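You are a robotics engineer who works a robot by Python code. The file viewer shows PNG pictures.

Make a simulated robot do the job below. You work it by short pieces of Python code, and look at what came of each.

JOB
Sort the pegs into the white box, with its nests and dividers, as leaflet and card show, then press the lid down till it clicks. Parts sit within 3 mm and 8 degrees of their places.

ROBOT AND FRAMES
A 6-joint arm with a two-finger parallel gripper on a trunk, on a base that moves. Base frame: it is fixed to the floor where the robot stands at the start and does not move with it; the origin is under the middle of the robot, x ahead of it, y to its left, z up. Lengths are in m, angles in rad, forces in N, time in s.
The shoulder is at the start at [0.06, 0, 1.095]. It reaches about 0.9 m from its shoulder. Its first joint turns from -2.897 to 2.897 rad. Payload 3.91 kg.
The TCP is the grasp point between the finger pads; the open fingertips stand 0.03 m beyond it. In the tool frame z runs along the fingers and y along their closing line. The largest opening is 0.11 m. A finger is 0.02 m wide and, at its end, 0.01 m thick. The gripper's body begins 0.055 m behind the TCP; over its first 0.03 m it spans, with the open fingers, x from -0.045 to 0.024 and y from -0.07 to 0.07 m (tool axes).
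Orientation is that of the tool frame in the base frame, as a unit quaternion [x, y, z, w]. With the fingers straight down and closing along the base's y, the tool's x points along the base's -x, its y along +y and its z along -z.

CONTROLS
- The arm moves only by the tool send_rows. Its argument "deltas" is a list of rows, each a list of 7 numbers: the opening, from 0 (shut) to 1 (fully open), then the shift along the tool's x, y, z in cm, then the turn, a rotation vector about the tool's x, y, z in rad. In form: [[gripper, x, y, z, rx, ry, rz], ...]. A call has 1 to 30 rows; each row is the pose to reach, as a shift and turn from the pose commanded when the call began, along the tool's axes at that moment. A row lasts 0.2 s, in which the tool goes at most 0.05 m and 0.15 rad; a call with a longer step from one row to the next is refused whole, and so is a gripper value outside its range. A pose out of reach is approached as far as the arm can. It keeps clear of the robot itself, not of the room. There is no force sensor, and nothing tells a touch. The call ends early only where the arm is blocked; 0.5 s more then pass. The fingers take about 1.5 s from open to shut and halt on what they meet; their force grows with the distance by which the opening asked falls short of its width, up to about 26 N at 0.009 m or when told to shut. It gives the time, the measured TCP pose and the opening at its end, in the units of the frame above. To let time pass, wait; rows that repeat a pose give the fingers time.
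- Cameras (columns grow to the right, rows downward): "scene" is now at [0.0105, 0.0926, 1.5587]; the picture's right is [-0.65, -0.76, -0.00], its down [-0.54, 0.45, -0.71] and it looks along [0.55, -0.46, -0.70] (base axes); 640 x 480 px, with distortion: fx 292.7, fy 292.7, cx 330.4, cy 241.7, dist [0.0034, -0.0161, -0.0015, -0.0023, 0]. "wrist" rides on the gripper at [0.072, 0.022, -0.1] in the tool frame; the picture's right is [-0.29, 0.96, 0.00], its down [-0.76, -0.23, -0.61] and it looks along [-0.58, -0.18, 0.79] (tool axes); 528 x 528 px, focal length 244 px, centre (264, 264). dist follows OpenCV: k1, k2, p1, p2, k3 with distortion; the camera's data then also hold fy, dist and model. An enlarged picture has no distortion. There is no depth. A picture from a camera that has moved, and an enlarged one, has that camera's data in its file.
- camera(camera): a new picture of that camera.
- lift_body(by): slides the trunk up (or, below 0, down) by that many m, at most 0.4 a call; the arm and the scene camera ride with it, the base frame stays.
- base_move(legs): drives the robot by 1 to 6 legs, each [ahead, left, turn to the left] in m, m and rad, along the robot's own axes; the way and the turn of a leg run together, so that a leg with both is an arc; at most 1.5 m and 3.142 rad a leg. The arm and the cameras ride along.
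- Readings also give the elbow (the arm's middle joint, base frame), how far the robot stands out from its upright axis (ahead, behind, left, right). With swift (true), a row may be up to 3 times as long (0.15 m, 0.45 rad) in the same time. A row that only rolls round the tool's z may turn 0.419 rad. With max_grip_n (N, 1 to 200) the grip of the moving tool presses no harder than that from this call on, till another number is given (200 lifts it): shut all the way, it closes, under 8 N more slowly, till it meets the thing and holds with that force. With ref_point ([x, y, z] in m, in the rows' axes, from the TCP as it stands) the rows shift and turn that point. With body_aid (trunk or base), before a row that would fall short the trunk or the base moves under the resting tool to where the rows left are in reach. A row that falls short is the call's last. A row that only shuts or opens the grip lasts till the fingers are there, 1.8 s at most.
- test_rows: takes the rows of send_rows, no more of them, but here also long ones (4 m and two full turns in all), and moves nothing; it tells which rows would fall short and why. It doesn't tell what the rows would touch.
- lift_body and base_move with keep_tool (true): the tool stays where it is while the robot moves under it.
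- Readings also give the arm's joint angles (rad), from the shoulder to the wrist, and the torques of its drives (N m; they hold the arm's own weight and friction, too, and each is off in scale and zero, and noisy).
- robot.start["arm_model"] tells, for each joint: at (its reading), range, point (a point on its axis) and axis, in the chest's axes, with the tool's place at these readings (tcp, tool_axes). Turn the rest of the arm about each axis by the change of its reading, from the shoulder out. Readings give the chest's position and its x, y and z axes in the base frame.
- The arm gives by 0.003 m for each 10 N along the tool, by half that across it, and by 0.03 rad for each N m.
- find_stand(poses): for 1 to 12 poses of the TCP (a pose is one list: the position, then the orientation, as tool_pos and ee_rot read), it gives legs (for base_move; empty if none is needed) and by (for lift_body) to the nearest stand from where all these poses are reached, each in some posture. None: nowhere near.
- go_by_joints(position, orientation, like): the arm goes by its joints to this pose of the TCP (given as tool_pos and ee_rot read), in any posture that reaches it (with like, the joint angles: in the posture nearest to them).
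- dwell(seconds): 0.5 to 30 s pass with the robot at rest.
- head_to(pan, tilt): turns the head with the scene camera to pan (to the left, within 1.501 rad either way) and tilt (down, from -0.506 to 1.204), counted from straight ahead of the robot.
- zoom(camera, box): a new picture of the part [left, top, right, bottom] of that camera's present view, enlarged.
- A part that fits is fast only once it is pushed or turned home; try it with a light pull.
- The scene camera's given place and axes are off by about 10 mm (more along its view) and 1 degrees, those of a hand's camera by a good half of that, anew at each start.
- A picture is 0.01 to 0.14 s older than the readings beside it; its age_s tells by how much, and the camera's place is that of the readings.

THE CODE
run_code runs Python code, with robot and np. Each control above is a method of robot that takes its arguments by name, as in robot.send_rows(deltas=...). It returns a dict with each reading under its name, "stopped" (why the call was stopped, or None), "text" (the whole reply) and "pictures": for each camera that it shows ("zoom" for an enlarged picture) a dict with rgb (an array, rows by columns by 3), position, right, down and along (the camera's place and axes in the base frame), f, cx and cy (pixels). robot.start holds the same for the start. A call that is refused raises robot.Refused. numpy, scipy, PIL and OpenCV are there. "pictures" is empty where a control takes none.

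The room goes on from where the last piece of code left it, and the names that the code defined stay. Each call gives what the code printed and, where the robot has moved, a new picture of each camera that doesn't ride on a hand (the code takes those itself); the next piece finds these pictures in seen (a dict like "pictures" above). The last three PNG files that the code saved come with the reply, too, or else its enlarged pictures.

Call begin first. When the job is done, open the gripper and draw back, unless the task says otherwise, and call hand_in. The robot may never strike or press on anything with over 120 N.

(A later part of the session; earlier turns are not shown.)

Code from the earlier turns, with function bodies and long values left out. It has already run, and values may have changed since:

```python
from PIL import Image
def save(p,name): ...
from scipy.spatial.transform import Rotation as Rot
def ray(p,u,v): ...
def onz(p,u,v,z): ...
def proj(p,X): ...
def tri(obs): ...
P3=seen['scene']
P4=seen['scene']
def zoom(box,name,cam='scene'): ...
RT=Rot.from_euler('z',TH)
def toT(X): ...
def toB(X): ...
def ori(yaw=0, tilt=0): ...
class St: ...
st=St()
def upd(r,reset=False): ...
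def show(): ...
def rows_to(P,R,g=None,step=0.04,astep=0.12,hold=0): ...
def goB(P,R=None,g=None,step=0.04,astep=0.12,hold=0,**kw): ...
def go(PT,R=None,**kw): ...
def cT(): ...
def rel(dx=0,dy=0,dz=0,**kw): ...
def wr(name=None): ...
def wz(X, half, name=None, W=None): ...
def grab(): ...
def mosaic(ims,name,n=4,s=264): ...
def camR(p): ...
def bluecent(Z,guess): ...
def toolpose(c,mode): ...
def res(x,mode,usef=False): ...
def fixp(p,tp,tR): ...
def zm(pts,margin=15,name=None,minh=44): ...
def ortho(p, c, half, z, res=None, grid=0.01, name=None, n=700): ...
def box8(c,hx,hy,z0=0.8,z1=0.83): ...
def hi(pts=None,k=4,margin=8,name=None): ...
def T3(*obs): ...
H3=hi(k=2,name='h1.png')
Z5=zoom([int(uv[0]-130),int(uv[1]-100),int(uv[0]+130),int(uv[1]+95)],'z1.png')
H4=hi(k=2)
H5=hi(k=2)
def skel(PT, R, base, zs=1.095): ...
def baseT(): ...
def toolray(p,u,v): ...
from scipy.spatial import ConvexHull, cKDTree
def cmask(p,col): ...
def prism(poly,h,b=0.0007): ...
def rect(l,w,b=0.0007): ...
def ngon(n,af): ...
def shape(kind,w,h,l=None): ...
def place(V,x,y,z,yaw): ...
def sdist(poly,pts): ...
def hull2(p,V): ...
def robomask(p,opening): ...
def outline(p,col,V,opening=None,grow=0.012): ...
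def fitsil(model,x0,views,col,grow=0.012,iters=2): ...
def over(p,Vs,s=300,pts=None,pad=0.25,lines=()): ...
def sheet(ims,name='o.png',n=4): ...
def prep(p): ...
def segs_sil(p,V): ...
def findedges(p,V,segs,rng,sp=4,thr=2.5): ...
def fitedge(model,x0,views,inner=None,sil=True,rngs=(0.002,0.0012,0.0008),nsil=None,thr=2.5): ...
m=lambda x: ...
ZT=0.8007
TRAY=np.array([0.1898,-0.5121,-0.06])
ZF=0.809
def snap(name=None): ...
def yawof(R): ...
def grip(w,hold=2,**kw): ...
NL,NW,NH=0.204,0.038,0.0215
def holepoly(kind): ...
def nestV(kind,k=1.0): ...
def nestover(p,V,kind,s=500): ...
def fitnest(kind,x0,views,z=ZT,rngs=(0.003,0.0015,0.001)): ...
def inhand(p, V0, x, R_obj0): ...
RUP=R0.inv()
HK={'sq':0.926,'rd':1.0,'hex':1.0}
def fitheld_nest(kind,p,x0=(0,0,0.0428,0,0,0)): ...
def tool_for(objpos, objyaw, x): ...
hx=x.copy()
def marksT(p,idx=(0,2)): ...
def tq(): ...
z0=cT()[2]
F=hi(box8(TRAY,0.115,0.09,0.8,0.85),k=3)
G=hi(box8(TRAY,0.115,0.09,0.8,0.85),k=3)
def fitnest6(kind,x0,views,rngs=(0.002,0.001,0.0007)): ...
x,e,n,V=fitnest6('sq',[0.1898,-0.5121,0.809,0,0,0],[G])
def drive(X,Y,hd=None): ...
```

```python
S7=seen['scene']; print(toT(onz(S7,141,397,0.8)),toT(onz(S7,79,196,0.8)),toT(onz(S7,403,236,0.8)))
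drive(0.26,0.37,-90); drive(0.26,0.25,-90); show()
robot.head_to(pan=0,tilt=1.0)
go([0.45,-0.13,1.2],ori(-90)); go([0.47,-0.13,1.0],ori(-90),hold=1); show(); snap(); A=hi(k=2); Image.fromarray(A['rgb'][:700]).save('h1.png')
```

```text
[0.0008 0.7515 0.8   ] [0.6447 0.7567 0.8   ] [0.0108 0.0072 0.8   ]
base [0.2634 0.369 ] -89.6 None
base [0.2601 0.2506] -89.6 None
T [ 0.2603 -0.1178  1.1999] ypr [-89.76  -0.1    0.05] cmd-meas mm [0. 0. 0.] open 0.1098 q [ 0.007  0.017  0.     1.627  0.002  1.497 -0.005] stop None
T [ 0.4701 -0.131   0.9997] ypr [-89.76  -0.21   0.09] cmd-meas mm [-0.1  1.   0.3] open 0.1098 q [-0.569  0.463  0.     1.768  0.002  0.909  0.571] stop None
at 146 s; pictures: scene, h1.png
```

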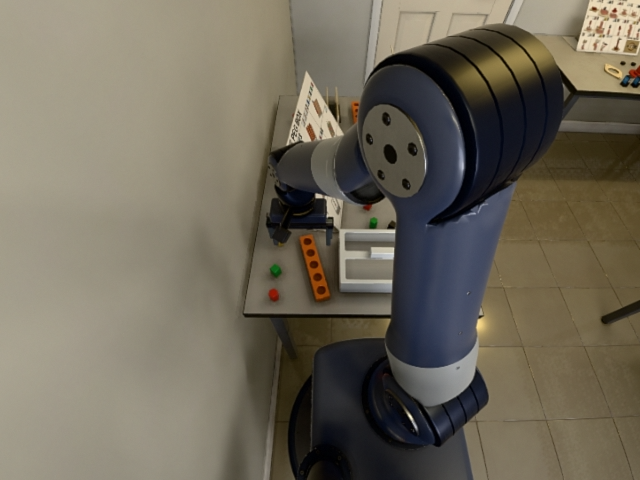

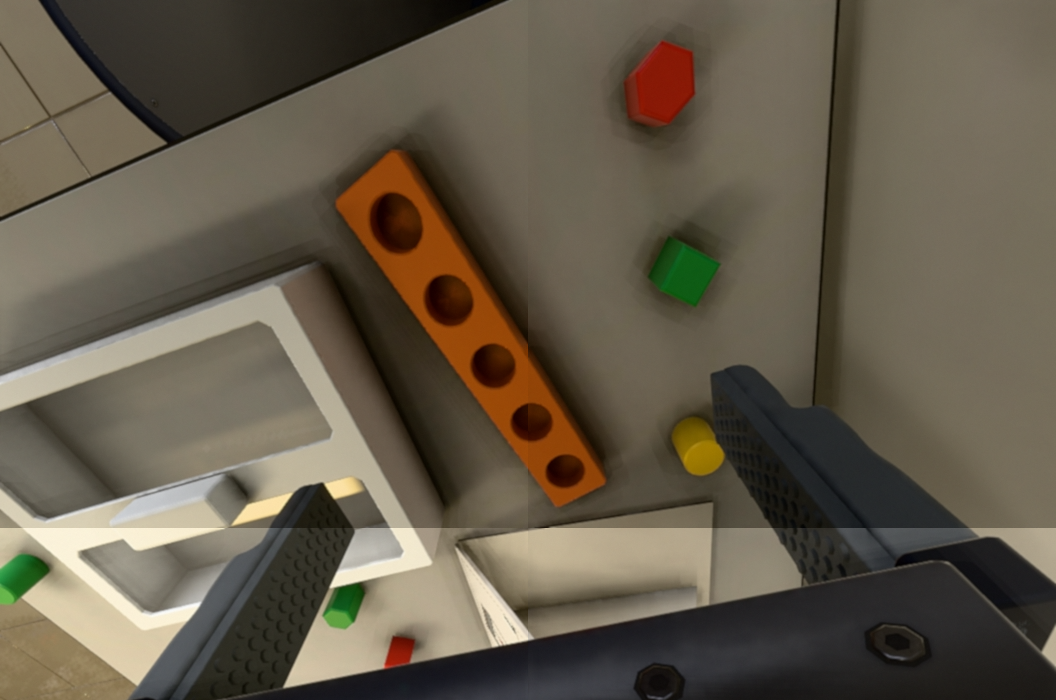

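```python
PW={'sq':0.0212,'hex':0.0216,'rd':0.0232}; PH=0.0322
def pegV(kind,x,z=ZT): return place(shape(kind,PW[kind],PH),x[0],x[1],z,x[2] if len(x)>2 else 0)
def fitpeg(name,x0,views,z=ZT,grow=0.012):
    col,kind=name.split('_'); best=None
    yaws={'rd':[None],'sq':[0,22,45,67],'hex':[0,20,40]}[kind] if len(x0)<3 else ([x0[2]] if kind!='rd' else [None])
    m=lambda x: pegV(kind,x,z)
    for y in yaws:
        x,e,fr=fitsil(m,list(x0[:2])+([] if y is None else [y]),views,col,grow=grow)
        if best is None or e<best[1]: best=(x,e,fr)
    x,e,n=fitedge(m,best[0],views,rngs=(0.0012,0.0008))
    if kind!='rd': per=90 if kind=='sq' else 60; x[2]=(x[2]+per/2)%per-per/2
    return x,e,n
PEG={'red_hex':[0.553,-0.06],'green_sq':[0.5546,-0.1326],'yellow_rd':[0.551,-0.234]}
ims=[]
for k in PEG:
    x,e,n=fitpeg(k,PEG[k],[A]); x2,e2,n2=fitpeg(k,PEG[k],[H3]); print(k,x,e,n,x2,e2); PEG[k]=x; ims.append(over(A,pegV(k.split('_')[1],x)))
x,e,n,V=fitnest('rd',[0.449,-0.149,-73.6],[A]); print(x,e,n); NR=x; ims.append(nestover(A,V,'rd',300)); sheet(ims)
print('lid',T3((A,277,283),(H3,685,468)),T3((A,431,563),(H3,480,516)),T3((A,144,629),(H3,348,215)))
print('handle',T3((A,225,474),(H3,569,412)),T3((A,112,522),(H3,513,320)))
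print('leaflet foot',T3((A,457,543),(H3,458,487)),T3((A,713,502),(H3,503,621)))
```

```text
red_hex [ 0.5518 -0.0601 -1.6257] 0.1 58 [ 0.5531 -0.0597 -4.0051] 0.08
green_sq [  0.5545  -0.1327 -40.6865] 0.2 49 [  0.5556  -0.1325 -36.8406] 0.17
yellow_rd [ 0.5532 -0.2357] 0.18 28 [ 0.5485 -0.2335] 0.09
[  0.4482  -0.1499 -74.2402   0.967 ] 0.07 277
lid (array([ 0.3772, -0.0768,  0.8601]), np.float64(0.2)) (array([ 0.3752, -0.2467,  0.8592]), np.float64(0.6)) (array([ 0.1513, -0.2458,  0.8588]), np.float64(0.6))
handle (array([ 0.3009, -0.1504,  0.869 ]), np.float64(2.4)) (array([ 0.2274, -0.1623,  0.8767]), np.float64(11.4))
leaflet foot (array([ 0.3744, -0.2743,  0.805 ]), np.float64(1.0)) (array([ 0.5637, -0.2927,  0.8047]), np.float64(0.3))
at 146 s; pictures: o.png
```

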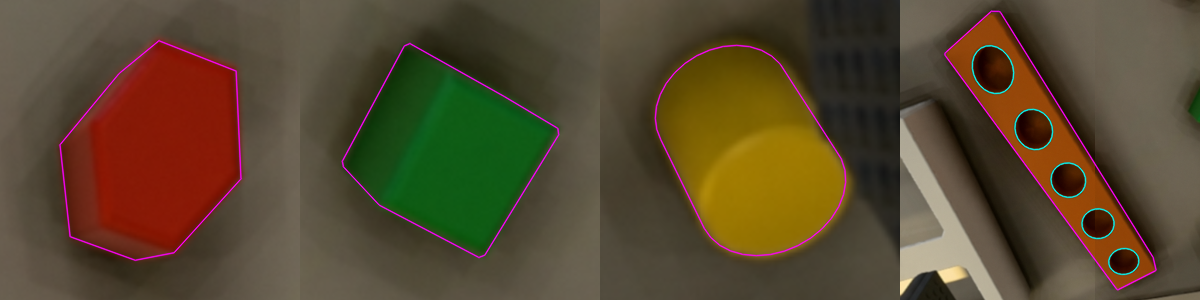

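```python
HK['rd']=0.967; PW['rd']=0.0238
def quad(a,b,c,d,s=0.004):
    a,b,c,d=map(np.array,(a,b,c,d)); n=int(max(np.linalg.norm(b-a),np.linalg.norm(c-d))/s)+2; m=int(max(np.linalg.norm(d-a),np.linalg.norm(c-b))/s)+2
    u,v=np.meshgrid(np.linspace(0,1,n),np.linspace(0,1,m)); u=u.reshape(-1,1); v=v.reshape(-1,1)
    return (1-v)*((1-u)*a+u*b)+v*((1-u)*d+u*c)
def boxpts(lo,hi_,s=0.004):
    g=[np.linspace(lo[i],hi_[i],max(2,int((hi_[i]-lo[i])/s)+1)) for i in range(3)]; P=np.stack(np.meshgrid(*g,indexing='ij'),-1)
    m=np.zeros(P.shape[:3],bool); m[[0,-1]]=m[:,[0,-1]]=m[:,:,[0,-1]]=True; return P[m]
OBS={'leaflet':np.vstack([quad((0.374,-0.274,0.805),(0.331,-0.693,0.805),(0.487,-0.708,1.065),(0.53,-0.289,1.065)),quad((0.374,-0.274,0.805),(0.331,-0.693,0.805),(0.522,-0.709,0.805),(0.564,-0.293,0.805))]),
'card':np.vstack([quad((0.048,-0.7165,0.805),(0.043,-0.884,0.805),(0.197,-0.89,1.065),(0.202,-0.72,1.065)),quad((0.048,-0.7165,0.805),(0.043,-0.884,0.805),(0.2347,-0.886,0.805),(0.2395,-0.721,0.805))]+[quad((0.06,y,0.805),(0.23,y,0.805),(0.165,y,0.99),(0.16,y,0.99)) for y in(-0.75,-0.855)]),
'lid':np.vstack([boxpts((0.151,-0.247,0.8),(0.377,-0.076,0.86)),boxpts((0.225,-0.173,0.86),(0.303,-0.149,0.885))]),
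'wall':quad((0.64,0.3,0.8),(0.64,-1.3,0.8),(0.64,-1.3,1.6),(0.64,0.3,1.6),0.01),
'div':np.vstack([boxpts((0.372,-0.984,0.8),(0.378,-0.779,0.856)),boxpts((0.413,-0.984,0.8),(0.419,-0.779,0.856))])}
KD={k:cKDTree(v) for k,v in OBS.items()}
BODY=boxpts((-0.045,-0.07,-0.1),(0.024,0.07,-0.055),0.006)
def parts(PT,R,w,base=None,zs=None):
    if base is None: base,zs=baseT()
    Rt=RT.inv()*R; T=lambda V:Rt.apply(V)+PT
    fing=np.vstack([boxpts((-0.01,w/2,0.005),(0.01,w/2+0.01,0.03),0.003),boxpts((-0.01,w/2,-0.055),(0.01,w/2+0.017,0.005),0.004)]); fing=np.vstack([fing,fing*[1,-1,1]])
    out={'finger':(T(fing),0),'body':(T(BODY),0),'cam':(T(np.array([[0.078,0.024,-0.112],[0.05,0.015,-0.12]])),0.026),'wrist':(T(np.linspace([0,0,-0.12],[0,0,-0.205],8)),0.043)}
    sk=skel(PT,R,base,zs or 1.095)
    if sk is None: return None
    out['fore']=(np.linspace(sk[2],sk[1],30),0.047); out['upper']=(np.linspace(sk[1],sk[0],30),0.065); return out
def clear(PT,R,w=0.05,base=None,zs=None,skip=(),top=3):
    ps=parts(np.array(PT,float),R,w,base,zs)
    if ps is None: return 'unreachable'
    L=sorted((round(1000*(KD[o].query(V)[0].min()-r)),p,o) for p,(V,r) in ps.items() for o in KD if o not in skip)
    return L[:top]
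print(clear([NR[0],NR[1],0.8435],ori(NR[2]),0.055)); 
for y in (0,180): print(clear([0.19,-0.456,0.852],ori(y),0.048))
print(clear([0.5532,-0.2357,0.85],ori(-90),0.04),clear([0.5532,-0.2357,0.85],ori(-60),0.04))
def test(PT,R):
    rows=rows_to(toB(PT),R,None,step=0.15,astep=0.5); return robot.test_rows(deltas=rows)['text']
print(test([0.19,-0.456,0.92],ori(0)))
```

```text
[(26, 'finger', 'lid'), (39, 'body', 'lid'), (73, 'body', 'leaflet')]
[(147, 'body', 'lid'), (149, 'body', 'leaflet'), (152, 'finger', 'leaflet')]
[(128, 'cam', 'leaflet'), (147, 'body', 'lid'), (152, 'finger', 'leaflet')]
[(12, 'fore', 'leaflet'), (16, 'wrist', 'leaflet'), (17, 'body', 'wall')] [(5, 'body', 'wall'), (12, 'fore', 'leaflet'), (16, 'wrist', 'leaflet')]
every row is in reach
at 146 s; pictures: scene
```

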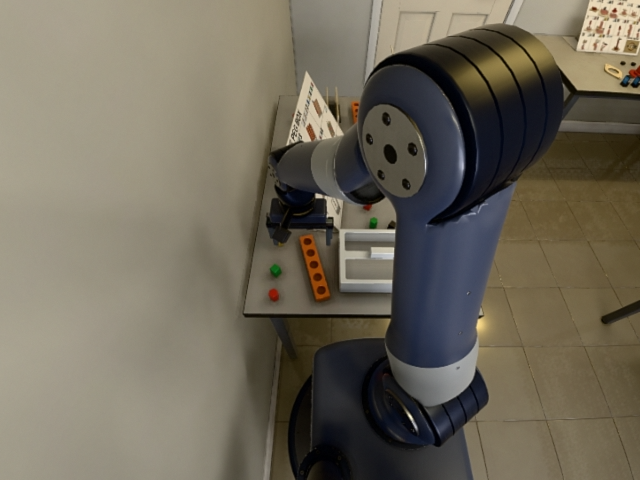

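```python
def dummy(): Image.fromarray(np.zeros((8,8,3),np.uint8)).save('d.png')
def hi(pts=None,k=4,margin=8,name=None):
    W=st.W; t=528//k; lim=np.array([527,351 if k==3 else 395])
    if pts is None: lo=np.array([0,0]); hi_=lim
    else:
        P=toB(np.atleast_2d(pts)); P=P[(P-W['position'])@W['along']>0.02]
        uv=proj(W,P); lo=np.clip(uv.min(0)-margin,0,lim); hi_=np.clip(uv.max(0)+margin,0,lim)
    n=np.minimum(np.ceil((hi_-lo+1)/t).astype(int),k); c=(lo+hi_)/2
    o=np.clip(np.round(c-n*t/2),0,528-n*t).astype(int)
    im=np.zeros((n[1]*528,n[0]*528,3),np.uint8)
    for j in range(n[1]):
        for i in range(n[0]):
            b=[int(o[0]+i*t),int(o[1]+j*t),int(o[0]+(i+1)*t),int(o[1]+(j+1)*t)]
            im[j*528:(j+1)*528,i*528:(i+1)*528]=robot.zoom(camera='wrist',box=b)['pictures']['zoom']['rgb']
    q={a:b for a,b in W.items() if a not in('sm','rm')}; q['rgb']=im; q['f']=244.*k; q['cx']=(264-o[0])*k; q['cy']=(264-o[1])*k
    if name: save(q,name)
    return q
def pick_nest(kind,N,toolyaw):
    V=place(shape('box',NW,NH,NL),N[0],N[1],ZT,N[2]); off=toolyaw-N[2]
    go([N[0],N[1],0.91],ori(toolyaw),g=0.52,step=0.025,hold=2); snap(); B=hi(V,k=3); x,e,n,_=fitnest(kind,N[:3],[B]); print('hover',x,e,n)
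    assert np.linalg.norm(x[:2]-N[:2])<0.004
    go([x[0],x[1],0.8438],ori(x[2]+off),g=0.49,step=0.015,hold=2); print('grip',grip(0,max_grip_n=24))
    rel(dz=0.03,step=0.01,hold=1); snap(); D=hi(k=3); h,e,n,V=fitheld_nest(kind,D); print('held',h,e,n); sheet([nestover(D,V,kind,500)]); return h
go([NR[0],NR[1],1.0],ori(NR[2])); hx=pick_nest('rd',NR,NR[2])
```

```text
hover [  0.4478  -0.1496 -74.1716   0.9589] 0.1 545
grip 0.0373
held [ 0.001   0.0001  0.0431 -0.0972  0.0664 -0.064 ] 0.03 486
at 152 s; pictures: scene, o.png
```

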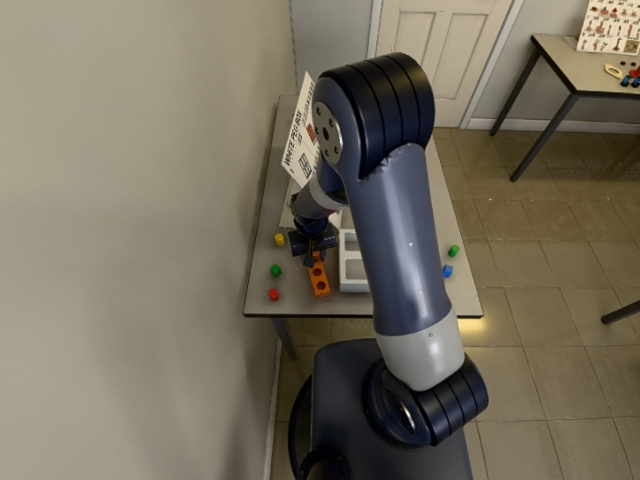

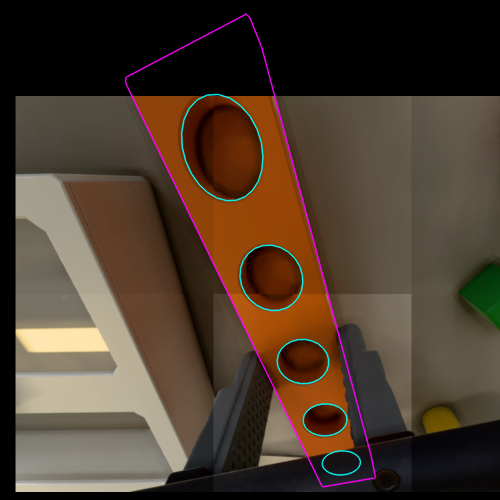

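```python
def topV(kind):
    V,n0,segs=nestV(kind,HK[kind]); b=0.0003
    top=np.array([(sx*(NL/2-b),sy*(NW/2-b),NH-0.0005) for sx,sy in((-1,-1),(1,-1),(1,1),(-1,1))]); n=len(V)
    return np.vstack([V,top]),n0,segs,[(n+j,n+(j+1)%4) for j in range(4)]
def fittop(kind,x0,views,rngs=(0.0015,0.001,0.0007),edges=False,dof=3):
    V0,n0,segs,ts=topV(kind)
    if dof==3: m=lambda x: place(V0,x[0],x[1],ZF,x[2])
    else: m=lambda x: Rot.from_euler('ZY',[x[2],x[4]],degrees=True).apply(V0)+[x[0],x[1],x[3]]
    x,e,n=fitedge(m,x0,views,inner=segs+(ts if edges else []),sil=False,rngs=rngs); return x,e,n,m(x)[:-4]
for p in (G,): print(fittop('sq',[0.1898,-0.5121,0],[p])[:3],fittop('sq',[0.1898,-0.5121,0,ZF,0],[p],dof=5)[:3])
go([cT()[0],cT()[1],0.97],step=0.025); go([0.2,-0.14,0.97],ori(-50),step=0.03,astep=0.1); go([0.19,-0.456,0.95],ori(0),step=0.03,astep=0.1)
hx[3]=0; LANE={'rd':-0.4562,'sq':-0.5121,'hex':-0.5680}
P,R=tool_for([TRAY[0],LANE['rd'],0.824],TRAY[2],hx); go(P,R,step=0.015,hold=2); show()
snap(); E=hi(k=3); x,e,n,V=fitheld_nest('rd',E,hx); print(x,e,n); print('nest centre',V[:32].mean(0)-[0,0,NH/2],'tool',toT(E['tp']),yawof(E['tR']))
print(fittop('sq',[0.1898,-0.5121,0],[E])[:3])
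a=ortho(E,[0.15,-0.49],(0.075,0.08),0.8195,n=700,grid=0.005,name='o.png')
```

```text
(array([ 0.1909, -0.5118,  0.0224]), 0.05, 329) (array([ 0.191 , -0.5119,  0.0572,  0.8088, -0.2153]), 0.04, 329)
T [ 0.1941 -0.4581  0.8682] ypr [-0.17  0.11  0.04] cmd-meas mm [-3.3  1.7 -1.1] open 0.0373 q [ 0.112  1.319  0.     0.595 -0.002  1.227 -1.674] stop None
[ 0.001   0.0002  0.0431 -0.256   0.04   -0.0858] 0.03 505
nest centre [ 0.1908 -0.4575  0.8245] tool [ 0.1918 -0.4576  0.8676] -0.13375782970230543
(array([ 0.1899, -0.5121, -0.1813]), 0.05, 338)
at 161 s; pictures: scene, o.png
```

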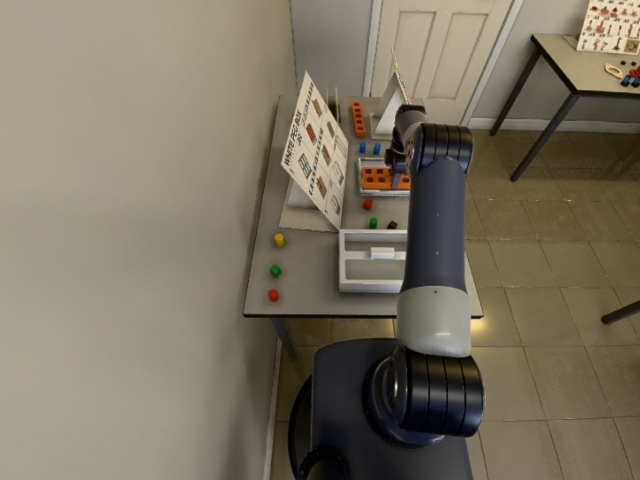

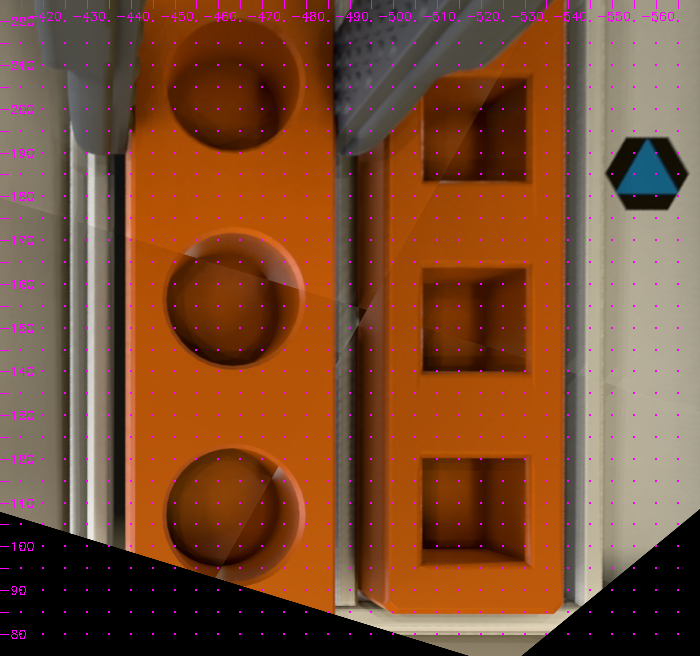

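```python
def heldpose(p,h):
    Rh=Rot.from_rotvec(np.radians(h[3:6]))*RUP; e=(RT.inv()*p['tR']*Rh).as_euler('ZYX',degrees=True); return toT(p['tp']+p['tR'].apply(h[:3])),e
def nudge(dx=0,dy=0,dz=0,dyaw=0,hold=2,step=0.01):
    go(cT()+[dx,dy,dz],Rot.from_euler('z',dyaw,degrees=True)*st.cR,step=step,hold=hold)
def align_nest(kind,h,nmax=4):
    for i in range(nmax):
        snap(); E=hi(k=3); h,e,n,V=fitheld_nest(kind,E,h); c,ang=heldpose(E,h); r=fittop('sq',[0.19,-0.5121,0],[E])[0]
        tgt=np.array([r[0]-0.0004,r[1]+LANE[kind]-LANE['sq']]); d=tgt-c[:2]; dy=(r[2]-ang[0]+90)%180-90
        print('err mm',d*1000,'yaw',round(dy,2),'z',c[2].round(4),'pitch',ang[1].round(2),'ref',r)
        if np.abs(d).max()<0.0005 and abs(dy)<0.2: break
        nudge(d[0],d[1],0,dy)
    return h,c
hx,c=align_nest('rd',hx)
def lower(dzs):
    z0=cT()[2]; t0=tq()
    for dz in dzs:
        go([cT()[0],cT()[1],z0-dz],step=0.003,hold=1); print(dz,np.round(RT.inv().apply(st.p-st.cp)*1000,1),np.round(tq()-t0,1))
lower([0.003,0.006,0.009,0.012,0.015])
snap(); F=hi(k=3); h,e,n,V=fitheld_nest('rd',F,hx); print(h,heldpose(F,h),fittop('sq',[0.19,-0.5121,0,ZF,0],[F],dof=5)[0]); dummy()
```

```text
err mm [-1.2861  1.2339] yaw -0.13 z 0.8245 pitch 0.14 ref [ 0.1899 -0.5121 -0.1802]
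err mm [-0.5213 -0.8617] yaw -0.12 z 0.8244 pitch 0.16 ref [ 0.1892 -0.5128 -0.1162]
err mm [0.251  0.2239] yaw -0.12 z 0.8239 pitch 0.13 ref [ 0.1898 -0.5121 -0.1233]
0.003 [ 1.9 -0.6  0. ] [ 0.1 -0.1  0.1 -0.4 -0.1 -0.  -0.1]
0.006 [ 1.8 -1.   1. ] [ 0.2  0.3  0.2  0.3 -0.1 -0.  -0. ]
0.009 [ 1.  -0.8  0.8] [ 1.4  1.   0.1  0.  -0.2 -0.  -0.1]
0.012 [ 2.3 -1.5  1.2] [ 1.5  0.4  0.1 -0.5 -0.5 -0.3 -0.1]
0.015 [2.1 0.1 0.8] [ 2.   1.4  0.   0.  -0.5  0.  -0.1]
[ 0.001   0.0002  0.0431 -0.2743  0.1397 -0.0819] (array([ 0.1895, -0.456 ,  0.8093]), array([-0.053 , -0.1351,  0.4163])) [ 0.1898 -0.5119 -0.1658  0.8094  0.1041]
at 166 s; pictures: scene, d.png
```

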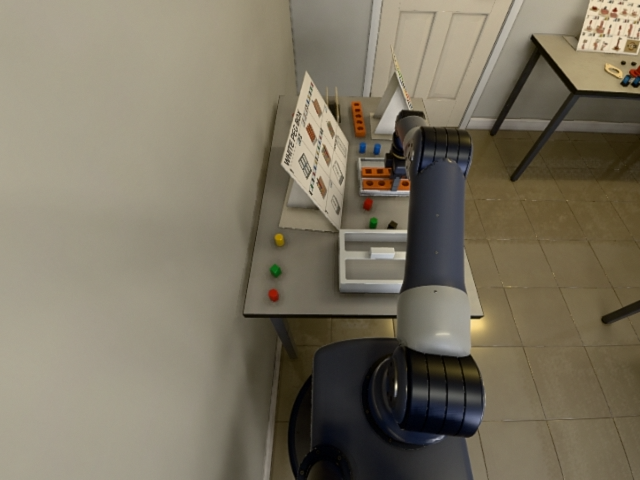

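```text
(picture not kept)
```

```python
lower([0.0015,0.003]); rel(dz=0.0025); grip(0.045); rel(dz=0.02,step=0.01); go([0.19,-0.45,0.95],ori(0),g=1,hold=1)
snap(); G=hi(k=3); ims=[]
for kind in('rd','sq'):
    x,e,n,V=fittop(kind,[0.19,LANE[kind],0,ZF,0],[G],dof=5); print(kind,x,e,n)
print(marksT(G,(2,))*1000); Image.fromarray(G['rgb'][::2,::2]).save('o.png')
```

```text
0.0015 [2.1 0.1 2.3] [-0.1  1.8  0.1  0.9 -0.  -0.1 -0. ]
0.003 [2.1 0.1 3.8] [-0.1  2.7  0.   1.5 -0.1 -0.3  0. ]
rd [ 0.1895 -0.4569  0.0871  0.8092 -0.2264] 0.06 294
sq [ 0.1898 -0.5126  0.0017  0.8097  0.0067] 0.07 364
[[-0.166  -0.369  -0.1344]]
at 170 s; pictures: scene, o.png
```

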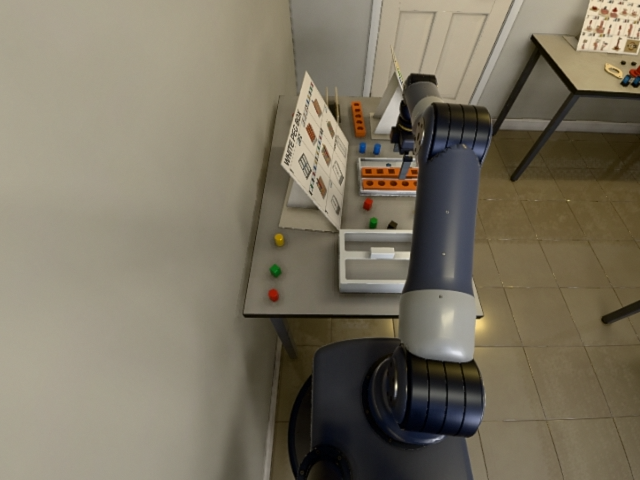

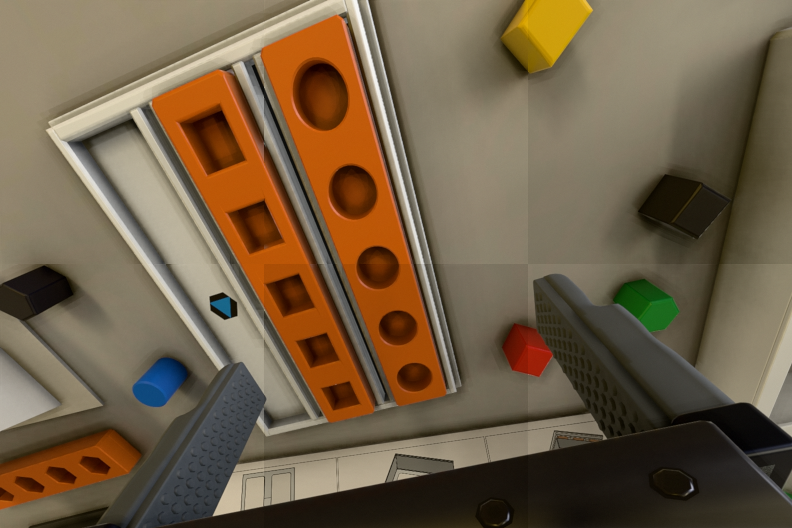

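```python
for yaw in (-90,-100,-80,0,-20):
    for t in (0,-8,-12):
        R=ori(yaw,t); P=np.array([0.5532,-0.2357,0.817])-(RT.inv()*R).apply([0,0,0.03]); print(yaw,t,clear(P,R,0.04))
for yaw in (-130.7,-40.7,49.3): print('green',yaw,clear([0.5545,-0.1327,0.85],ori(yaw),0.04))
for yaw in (-92,-32,28): print('red',yaw,clear([0.552,-0.06,0.85],ori(yaw),0.04))
print(toT(onz(A,837,0,ZT)),toT(onz(A,814,400,ZT)))
go([0.19,-0.3,1.0],ori(-30)); go([0.3,-0.12,1.0],ori(-60)); go([0.49,-0.1,0.97],ori(-40),hold=1); snap(); B=hi(k=2); Image.fromarray(B['rgb'][:700]).save('h1.png')
```

```text
-90 0 [(13, 'fore', 'leaflet'), (17, 'body', 'wall'), (17, 'wrist', 'leaflet')]
-90 -8 [(17, 'body', 'wall'), (28, 'body', 'leaflet'), (37, 'cam', 'wall')]
-90 -12 [(17, 'body', 'wall'), (35, 'body', 'leaflet'), (37, 'cam', 'wall')]
-100 0 [(13, 'fore', 'leaflet'), (14, 'body', 'wall'), (17, 'wrist', 'leaflet')]
-100 -8 [(11, 'body', 'wall'), (20, 'cam', 'wall'), (34, 'fore', 'wall')]
-100 -12 [(9, 'body', 'wall'), (19, 'cam', 'wall'), (31, 'fore', 'wall')]
-80 0 [(10, 'body', 'wall'), (13, 'fore', 'leaflet'), (17, 'wrist', 'leaflet')]
-80 -8 [(12, 'body', 'wall'), (25, 'body', 'leaflet'), (41, 'finger', 'leaflet')]
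-80 -12 [(14, 'body', 'wall'), (28, 'body', 'leaflet'), (41, 'finger', 'leaflet')]
0 0 [(13, 'fore', 'leaflet'), (17, 'wrist', 'leaflet'), (28, 'finger', 'leaflet')]
0 -8 [(5, 'fore', 'leaflet'), (9, 'wrist', 'leaflet'), (27, 'finger', 'leaflet')]
0 -12 [(6, 'fore', 'leaflet'), (8, 'wrist', 'leaflet'), (27, 'finger', 'leaflet')]
-20 0 [(13, 'fore', 'leaflet'), (17, 'wrist', 'leaflet'), (21, 'body', 'wall')]
-20 -8 [(17, 'fore', 'leaflet'), (20, 'wrist', 'leaflet'), (28, 'finger', 'leaflet')]
-20 -12 [(22, 'fore', 'leaflet'), (23, 'body', 'leaflet'), (23, 'wrist', 'leaflet')]
green -130.7 [(-9, 'cam', 'wall'), (17, 'body', 'wall'), (39, 'fore', 'wall')]
green -40.7 [(6, 'body', 'wall'), (39, 'fore', 'wall'), (43, 'wrist', 'wall')]
green 49.3 [(4, 'body', 'wall'), (39, 'fore', 'wall'), (43, 'wrist', 'wall')]
red -92 [(17, 'body', 'wall'), (36, 'cam', 'wall'), (41, 'fore', 'wall')]
red -32 [(13, 'body', 'wall'), (41, 'fore', 'wall'), (45, 'wrist', 'wall')]
red 28 [(16, 'body', 'wall'), (41, 'fore', 'wall'), (45, 'wrist', 'wall')]
[ 0.6293 -0.0541  0.8007] [ 0.6301 -0.2342  0.8007]
at 176 s; pictures: scene, h1.png
```

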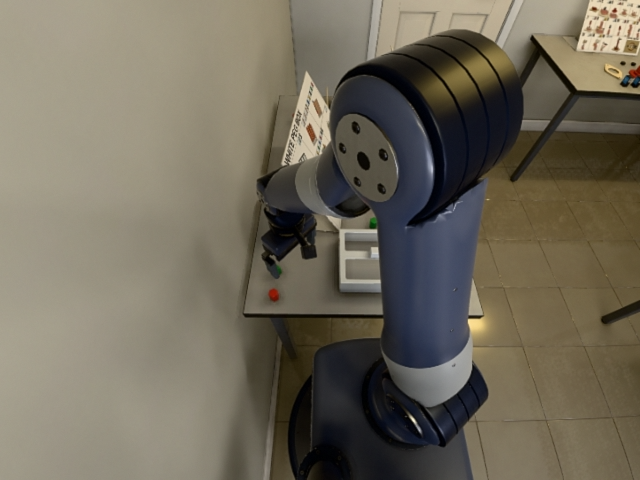

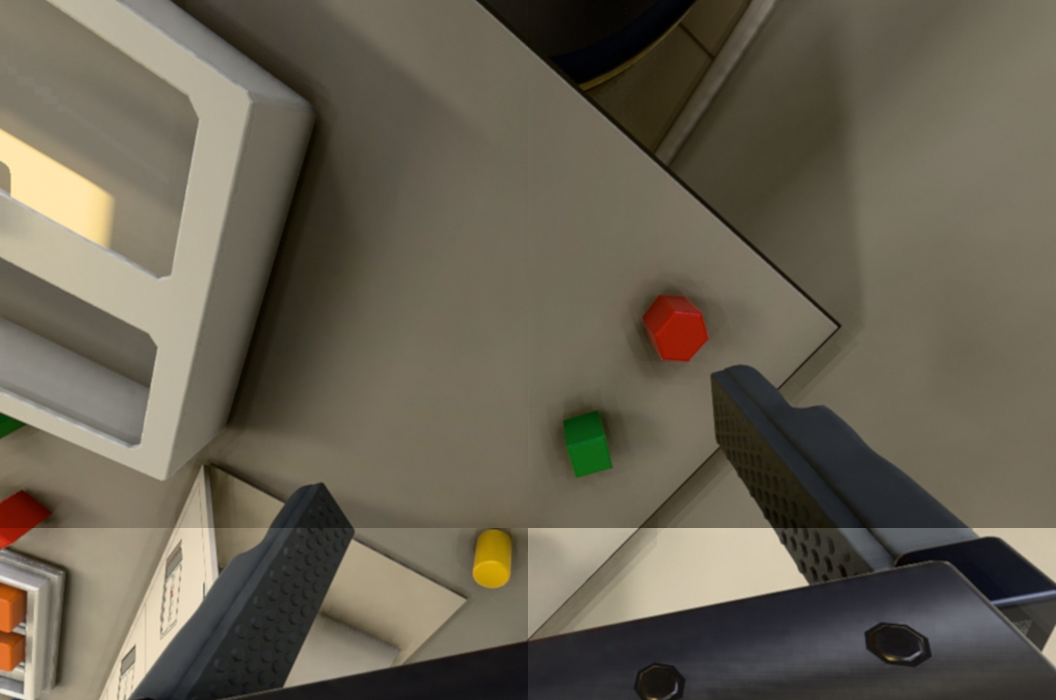

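```python
print('skirting',toT(onz(B,655,150,0)),toT(onz(B,752,0,0)),'top',toT(onz(B,668,165,0.08)))
def tipgoal(xy,z,R): return np.array([xy[0],xy[1],z])-(RT.inv()*R).apply([0,0,0.03])
def nearyaw(kind,pyaw,want):
    # tool yaw (closing direction = yaw+90) that grips on flats, nearest to want
    if kind=='rd': return want
    per=90 if kind=='sq' else 60; y0=pyaw-90
    return want+((y0-want+per/2)%per-per/2)
def pick_peg(name,want,tilt=0,depth=0.016,zsafe=0.95,minclear=8,extra=0.016):
    col,kind=name.split('_'); x=PEG[name]; w=PW[kind]+extra
    R=ori(nearyaw(kind,x[2] if len(x)>2 else 0,want),tilt); zt=ZT+PH-depth; P=tipgoal(x,zt,R)
    cl=clear(P,R,w); print('clear',cl); assert cl!='unreachable' and cl[0][0]>=minclear
    if cT()[2]<zsafe-0.005: go([cT()[0],cT()[1],zsafe])
    go([P[0],P[1],zsafe],R,g=0.6); go(P+[0,0,0.035],R,step=0.025,hold=2); snap(); B=hi(pegV(kind,x),k=4,margin=15)
    x2,e,n=fitpeg(name,x,[B],grow=0.006); print(name,'fit',x2,e,n); im=over(B,pegV(kind,x2))
    if np.linalg.norm(x2[:2]-np.array(x[:2]))>0.004 or e>0.3 or n<15: sheet([im]); raise RuntimeError('peg fit doubtful')
    PEG[name]=x2; R2=ori(nearyaw(kind,x2[2] if len(x2)>2 else 0,yawof(R)),tilt); P2=tipgoal(x2,zt,R2)
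    bias=cT()-toT(B['tp'])
    go(P2+bias+[0,0,0.025],R2,g=w/0.11,hold=1); go(P2+bias,R2,step=0.0125,hold=2)
    o=grip(0,max_grip_n=20); print('grip',o); assert abs(o-PW[kind])<0.003
    st.pickz=cT()[2]; st.pickoff=cT()[:2]-x2[:2]
    rel(dz=0.03,step=0.015,hold=1); return im
def stage_peg(name,xy,yaw,tilt=0,zsafe=0.95,via=()):
    kind=name.split('_')[1]; y0=yawof(st.cR); go([cT()[0],cT()[1],zsafe],step=0.03)
    for v in via: go([v[0],v[1],zsafe])
    R=ori(yaw,tilt); P=tipgoal(xy,0,R); cl=clear([P[0],P[1],st.pickz],R,0.04); print('clear',cl); assert cl!='unreachable' and cl[0][0]>8
    go([P[0],P[1],zsafe],R); go([P[0],P[1],st.pickz+0.01],step=0.03); go([P[0],P[1],st.pickz-0.0008],step=0.005,hold=2)
    grip(PW[kind]+0.016); rel(dz=0.035,step=0.012,g=(PW[kind]+0.016)/0.11); grip(0.066); snap()
    x=np.array([xy[0],xy[1]]+([] if kind=='rd' else [PEG[name][2]+yaw-y0])); B=hi(pegV(kind,x),k=4,margin=15)
    x2,e,n=fitpeg(name,x,[B],grow=0.006); print(name,'now at',x2,e,n); PEG[name]=x2; go([cT()[0],cT()[1],zsafe]); return over(B,pegV(kind,x2))
for k in ('red_hex','green_sq','yellow_rd'):
    x,e,n=fitpeg(k,PEG[k],[A,B]); print(k,x,e); PEG[k]=x
ims=[pick_peg('red_hex',-32,tilt=-10)]
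snap('w.png'); ims.append(stage_peg('red_hex',[0.045,-0.39],-30,tilt=-10,via=[(0.3,-0.12)])); sheet(ims)
```

```text
skirting [0.6364 0.0794 0.    ] [ 0.6382  0.292  -0.    ] top [0.6534 0.0673 0.08  ]
red_hex [ 0.5518 -0.06   -1.5769] 0.22
green_sq [  0.5546  -0.1324 -41.1282] 0.28
yellow_rd [ 0.5525 -0.2333] 0.17
clear [(26, 'body', 'wall'), (65, 'finger', 'wall'), (67, 'wrist', 'wall')]
red_hex fit [ 0.5513 -0.0595  0.234 ] 0.13 153
grip 0.021
clear [(116, 'body', 'lid'), (141, 'finger', 'lid'), (167, 'wrist', 'lid')]
red_hex now at [ 0.0459 -0.39    1.4665] 0.15 155
at 195 s; pictures: scene, w.png, o.png
```

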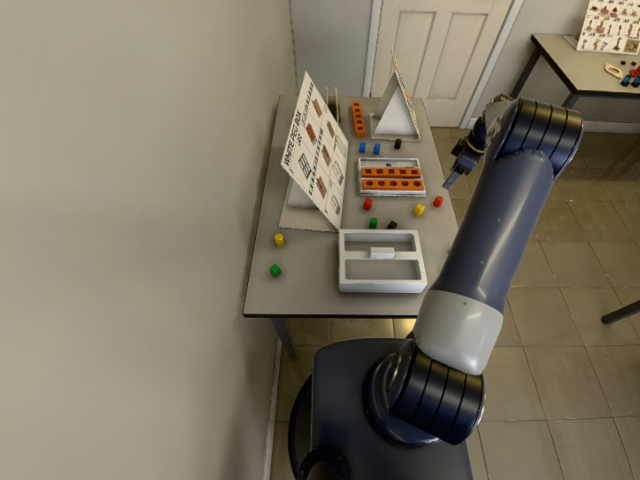

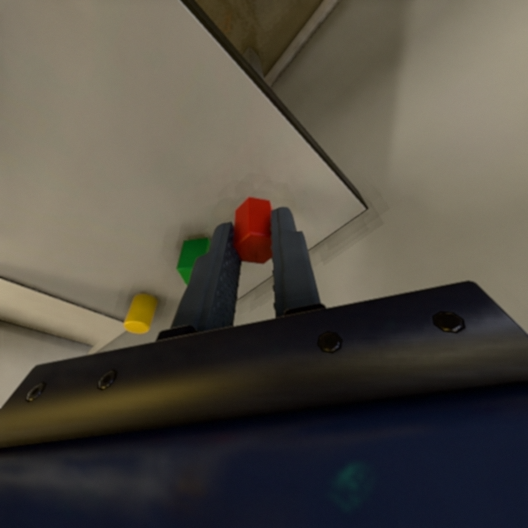

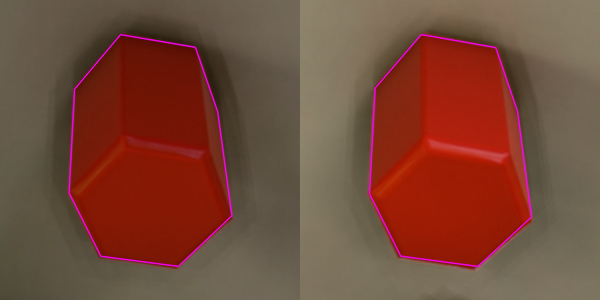

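```python
PW['hex']=0.0219; PH=0.0325
go([0.3,-0.12,0.96],ori(-40)); ims=[pick_peg('green_sq',-41,tilt=-15,zsafe=0.96)]
ims.append(stage_peg('green_sq',[0.045,-0.30],0,tilt=-15,via=[(0.3,-0.12)],zsafe=0.96))
go([0.3,-0.12,0.96],ori(-60)); go([0.5,-0.13,0.96],ori(-90,-12))
R=ori(-90,-12); P=tipgoal(PEG['yellow_rd'],0.817,R); print([clear(P+[0,0,dz],R,0.066) for dz in(0.035,0.07,0.11)])
sheet(ims)
```

```text
clear [(24, 'body', 'wall'), (59, 'finger', 'wall'), (72, 'wrist', 'wall')]
green_sq fit [  0.554   -0.1319 -39.9242] 0.16 168
grip 0.0202
clear [(98, 'body', 'lid'), (99, 'finger', 'lid'), (142, 'wrist', 'lid')]
green_sq now at [ 0.046  -0.3006 -0.2921] 0.14 168
[[(18, 'body', 'wall'), (30, 'body', 'leaflet'), (37, 'finger', 'wall')], [(18, 'body', 'wall'), (25, 'body', 'leaflet'), (37, 'finger', 'wall')], [(18, 'body', 'wall'), (27, 'body', 'leaflet'), (37, 'finger', 'wall')]]
at 224 s; pictures: scene, o.png
```

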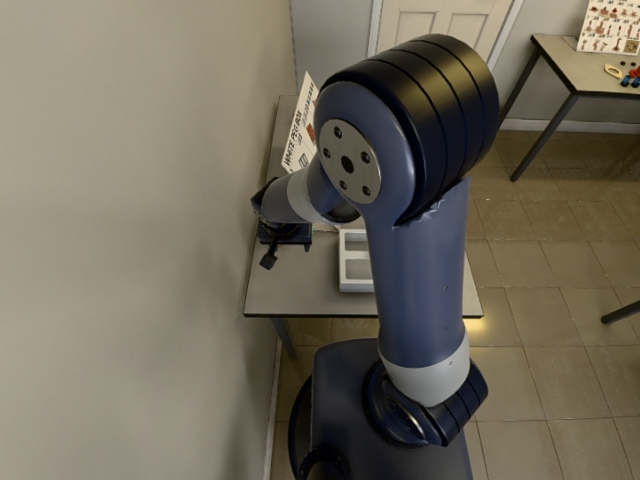

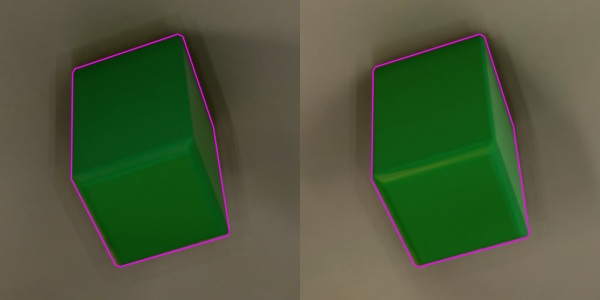

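```python
ims=[pick_peg('yellow_rd',-90,tilt=-12,zsafe=0.96)]
rel(dy=0.06,dz=0.03)
ims.append(stage_peg('yellow_rd',[0.195,-0.368],-90,tilt=-12,via=[(0.42,-0.12),(0.22,-0.14)],zsafe=0.96)); sheet(ims)
```

```text
clear [(18, 'body', 'wall'), (37, 'body', 'leaflet'), (38, 'cam', 'wall')]
yellow_rd fit [ 0.5533 -0.2336] 0.02 148
grip 0.0228
clear [(55, 'cam', 'lid'), (87, 'body', 'lid'), (94, 'wrist', 'lid')]
yellow_rd now at [ 0.1959 -0.3699] 0.05 150
at 245 s; pictures: scene, o.png
```

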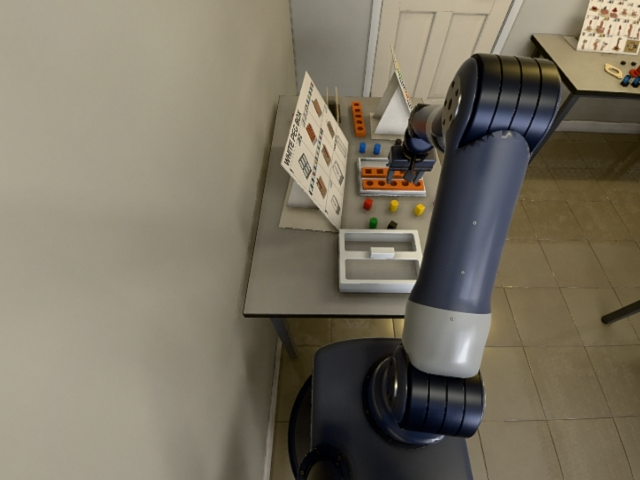

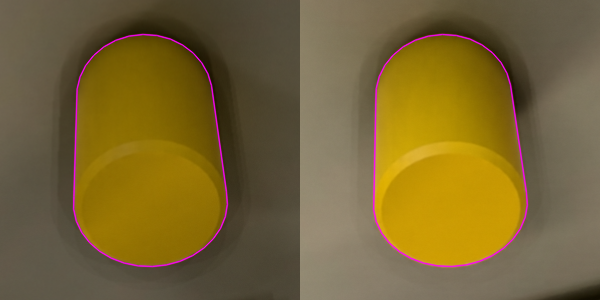

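```python
go([0.19,-0.37,1.1],ori(-90,0)); go([0.22,-0.36,1.17],ori(-90,-15),hold=1); snap(); C=hi(k=2); Image.fromarray(C['rgb'][:700]).save('h1.png')
```

```text
at 247 s; pictures: scene, h1.png
```

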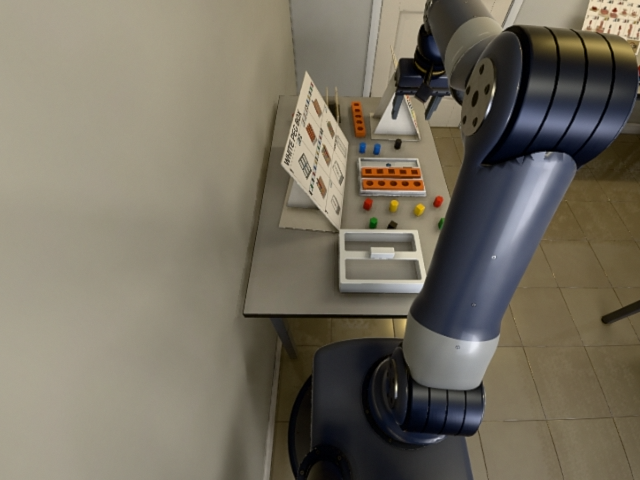

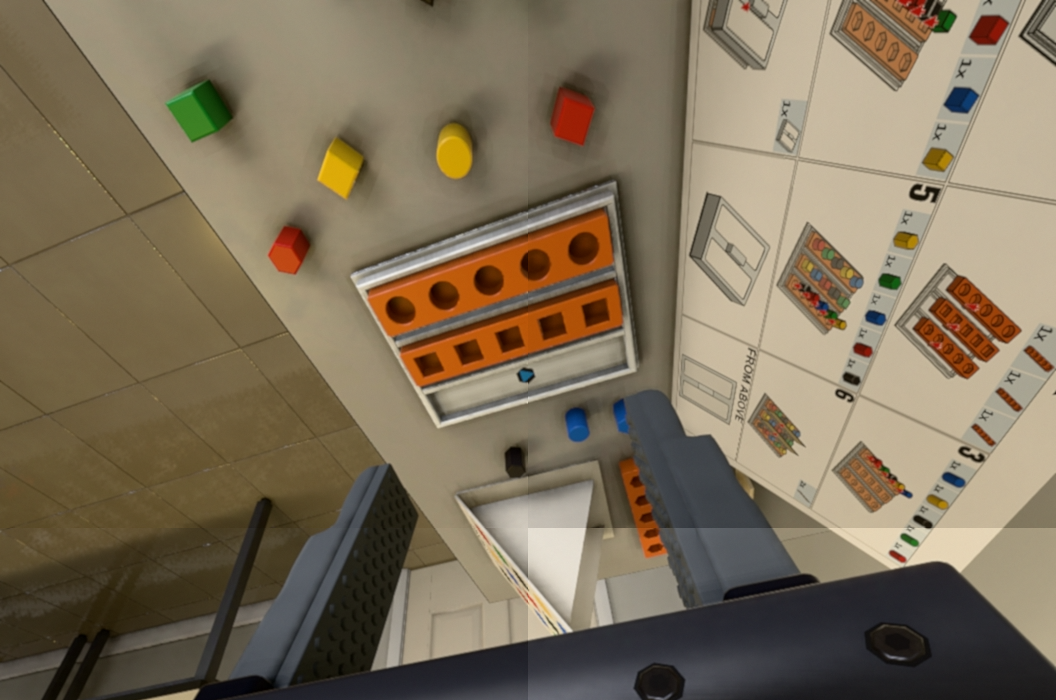

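```python
def onY(p,u,v,Y):
    o,d=ray(p,u,v); o=toT(o); d=RT.inv().apply(d); return o+d*(Y-o[1])/d[1]
print(onY(H4,428,497,-0.7205),onY(H4,434,655,-0.886),onY(H5,153,155,-0.886),onY(H4,434,655,-0.9),onY(H5,153,155,-0.9))
print(T3((H4,323,346),(C,455,495)),T3((H4,511,360),(C,599,461)),T3((H4,499,390),(C,592,480)))
print('left top via scene',T3((P4,440,198),(H4,428,497),(Z5,337,184)),T3((P4,500,199),(H4,434,655),(H5,153,155),(Z5,489,155)))
for base,zs in [((-0.25,-0.68,0),1.095),((-0.25,-0.68,0),1.15),((0.27,-1.27,np.pi/2),1.095)]:
    print(base,zs)
    for y in(-87,93): print(' nest',y,clear([0.288,-0.836,0.8438],ori(y),0.055,base,zs))
    print(' div',clear([0.375,-0.88,0.86],ori(-90),0.02,base,zs,skip=('div',)),clear([0.417,-0.88,0.86],ori(-90),0.02,base,zs,skip=('div',)))
    print(' lane',clear([0.19,-0.568,0.852],ori(0),0.05,base,zs))
    for nm,xy in(('black',(0.5304,-0.758)),('red',(0.5428,-0.8231))):
        L=[]
        for y in range(-180,180,15):
            for t in(0,-10,-20,-30,10,20,30):
                R=ori(y,t); c=clear(tipgoal(xy,0.817,R),R,0.04,base,zs,top=1)
                if c!='unreachable': L.append((c[0][0]-abs(t)*0.3,y,t,c[0]))
        print(' ',nm,sorted(L)[::-1][:3])
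```

```text
[ 0.1975 -0.7205  1.062 ] [ 0.1896 -0.886   1.0525] [ 0.1945 -0.886   1.0695] [ 0.1871 -0.9     1.0417] [ 0.1902 -0.9     1.0456]
(array([ 0.0479, -0.7168,  0.8041]), np.float64(0.3)) (array([ 0.2404, -0.7189,  0.8073]), np.float64(0.5)) (array([ 0.2272, -0.7526,  0.8047]), np.float64(0.8))
left top via scene (array([ 0.1998, -0.7029,  1.0666]), np.float64(20.5)) (array([ 0.1956, -0.8718,  1.0639]), np.float64(43.3))
(-0.25, -0.68, 0) 1.095
 nest -87 [(14, 'fore', 'card'), (16, 'finger', 'card'), (21, 'body', 'card')]
 nest 93 [(14, 'fore', 'card'), (16, 'finger', 'card'), (21, 'body', 'card')]
 div [(60, 'fore', 'card'), (78, 'cam', 'leaflet'), (107, 'body', 'card')] [(60, 'fore', 'card'), (73, 'cam', 'leaflet'), (107, 'upper', 'card')]
 lane [(85, 'body', 'card'), (104, 'fore', 'card'), (109, 'wrist', 'card')]
  black [(18.0, 30, -20, (24, 'finger', 'leaflet')), (18.0, -150, 20, (24, 'finger', 'leaflet')), (17.0, 45, -20, (23, 'fore', 'card'))]
  red [(32.0, -180, 30, (41, 'fore', 'card')), (29.0, 165, 20, (35, 'fore', 'card')), (29.0, -15, -20, (35, 'fore', 'card'))]
(-0.25, -0.68, 0) 1.15
 nest -87 [(16, 'finger', 'card'), (20, 'fore', 'card'), (21, 'body', 'card')]
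 nest 93 [(16, 'finger', 'card'), (20, 'fore', 'card'), (21, 'body', 'card')]
 div [(70, 'fore', 'card'), (78, 'cam', 'leaflet'), (107, 'body', 'card')] [(73, 'cam', 'leaflet'), (73, 'fore', 'card'), (122, 'upper', 'card')]
 lane [(85, 'body', 'card'), (105, 'fore', 'card'), (109, 'wrist', 'card')]
  black [(21.0, 45, -20, (27, 'finger', 'leaflet')), (21.0, -135, 20, (27, 'finger', 'leaflet')), (18.0, 30, -20, (24, 'finger', 'leaflet'))]
  red [(39.0, 165, 20, (45, 'body', 'div')), (38.0, -15, -20, (44, 'cam', 'div')), (38.0, -180, 20, (44, 'fore', 'card'))]
(0.27, -1.27, 1.5707963267948966) 1.095
 nest -87 [(16, 'finger', 'card'), (21, 'body', 'card'), (39, 'finger', 'div')]
 nest 93 [(16, 'finger', 'card'), (21, 'body', 'card'), (39, 'finger', 'div')]
 div [(78, 'cam', 'leaflet'), (107, 'body', 'card'), (122, 'finger', 'card')] [(73, 'cam', 'leaflet'), (135, 'wrist', 'leaflet'), (137, 'fore', 'leaflet')]
 lane [(15, 'fore', 'card'), (71, 'upper', 'card'), (85, 'body', 'card')]
  black [(37.0, 90, -10, (40, 'body', 'wall')), (37.0, -90, 10, (40, 'body', 'wall')), (34.0, 90, -20, (40, 'body', 'wall'))]
  red [(61.0, 0, -10, (64, 'cam', 'div')), (50.0, 0, 0, (50, 'fore', 'wall')), (48.0, 15, -10, (51, 'body', 'wall'))]
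at 247 s; pictures: none, as the robot has not moved
```

```python
go([0.26,-0.12,1.2],ori(-90,0))
drive(0.26,0.37); drive(-0.42,0.37,0); drive(-0.42,-1.40,90); show()
robot.head_to(pan=-1.2,tilt=1.0)
```

```text
base [0.2586 0.3686] -89.6 None
base [-0.4229  0.3715] -0.4 None
Traceback (most recent call last):
  File "code46", line 3, in <module>
    drive(0.26,0.37); drive(-0.42,0.37,0); drive(-0.42,-1.40,90); show()
                                           ~~~~~^^^^^^^^^^^^^^^^
  File "code32", line 6, in drive
    r=upd(robot.base_move(legs=legs),True); b,_=baseT(); print('base',b[:2],np.degrees(b[2]).round(1),r['stopped'])
          ~~~~~~~~~~~~~~~^^^^^^^^^^^
Refused: -1.7714579152174417 is not a number from -1.5 to 1.5
at 258 s; pictures: scene
```

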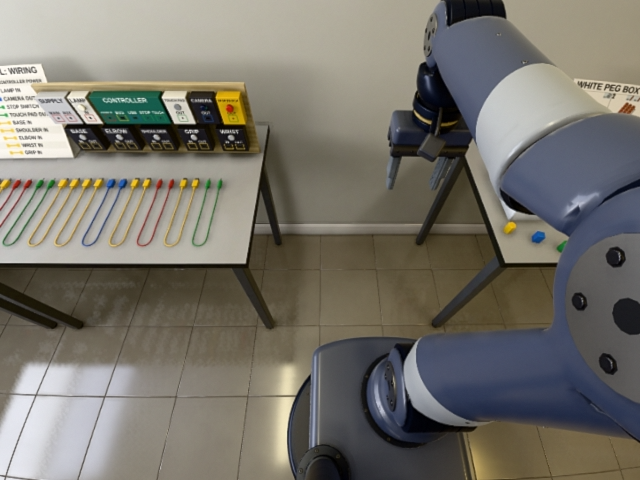

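```python
drive(-0.42,-0.5,0); drive(-0.42,-1.40,90); show()
robot.head_to(pan=-1.4,tilt=1.0)
```

```text
base [-0.4221 -0.4881] -0.7 None
base [-0.4217 -1.4046] 90.8 None
T [-0.4247 -1.0329  1.2012] ypr [90.6  0.   0. ] cmd-meas mm [0. 0. 0.] open 0.0658 q [0.002 0.023 0.    1.62  0.    1.501 0.003] stop None
at 273 s; pictures: scene
```

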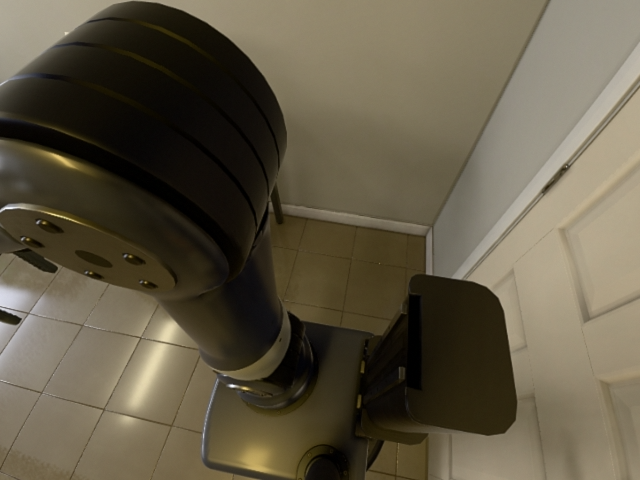

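```python
S8=seen['scene']; print(toT(onz(S8,426,236,0)),toT(onz(S8,428,475,0)),toT(onz(S8,281,223,0)))
assert toT(onz(S8,426,236,0))[1]<-1.78
drive(0.28,-1.385,90); drive(0.28,-1.275,90); show()
robot.head_to(pan=0,tilt=1.0)
```

```text
[ 0.6336 -1.8581  0.    ] [-0.5823 -1.8832  0.    ] [ 0.5633 -0.926   0.    ]
base [ 0.2789 -1.3869] 89.5 None
base [ 0.2802 -1.2752] 89.5 None
T [ 0.2854 -0.9042  1.2009] ypr [89.11  0.1  -0.05] cmd-meas mm [0. 0. 0.] open 0.0658 q [0.003 0.023 0.    1.62  0.    1.501 0.003] stop None
at 280 s; pictures: scene
```

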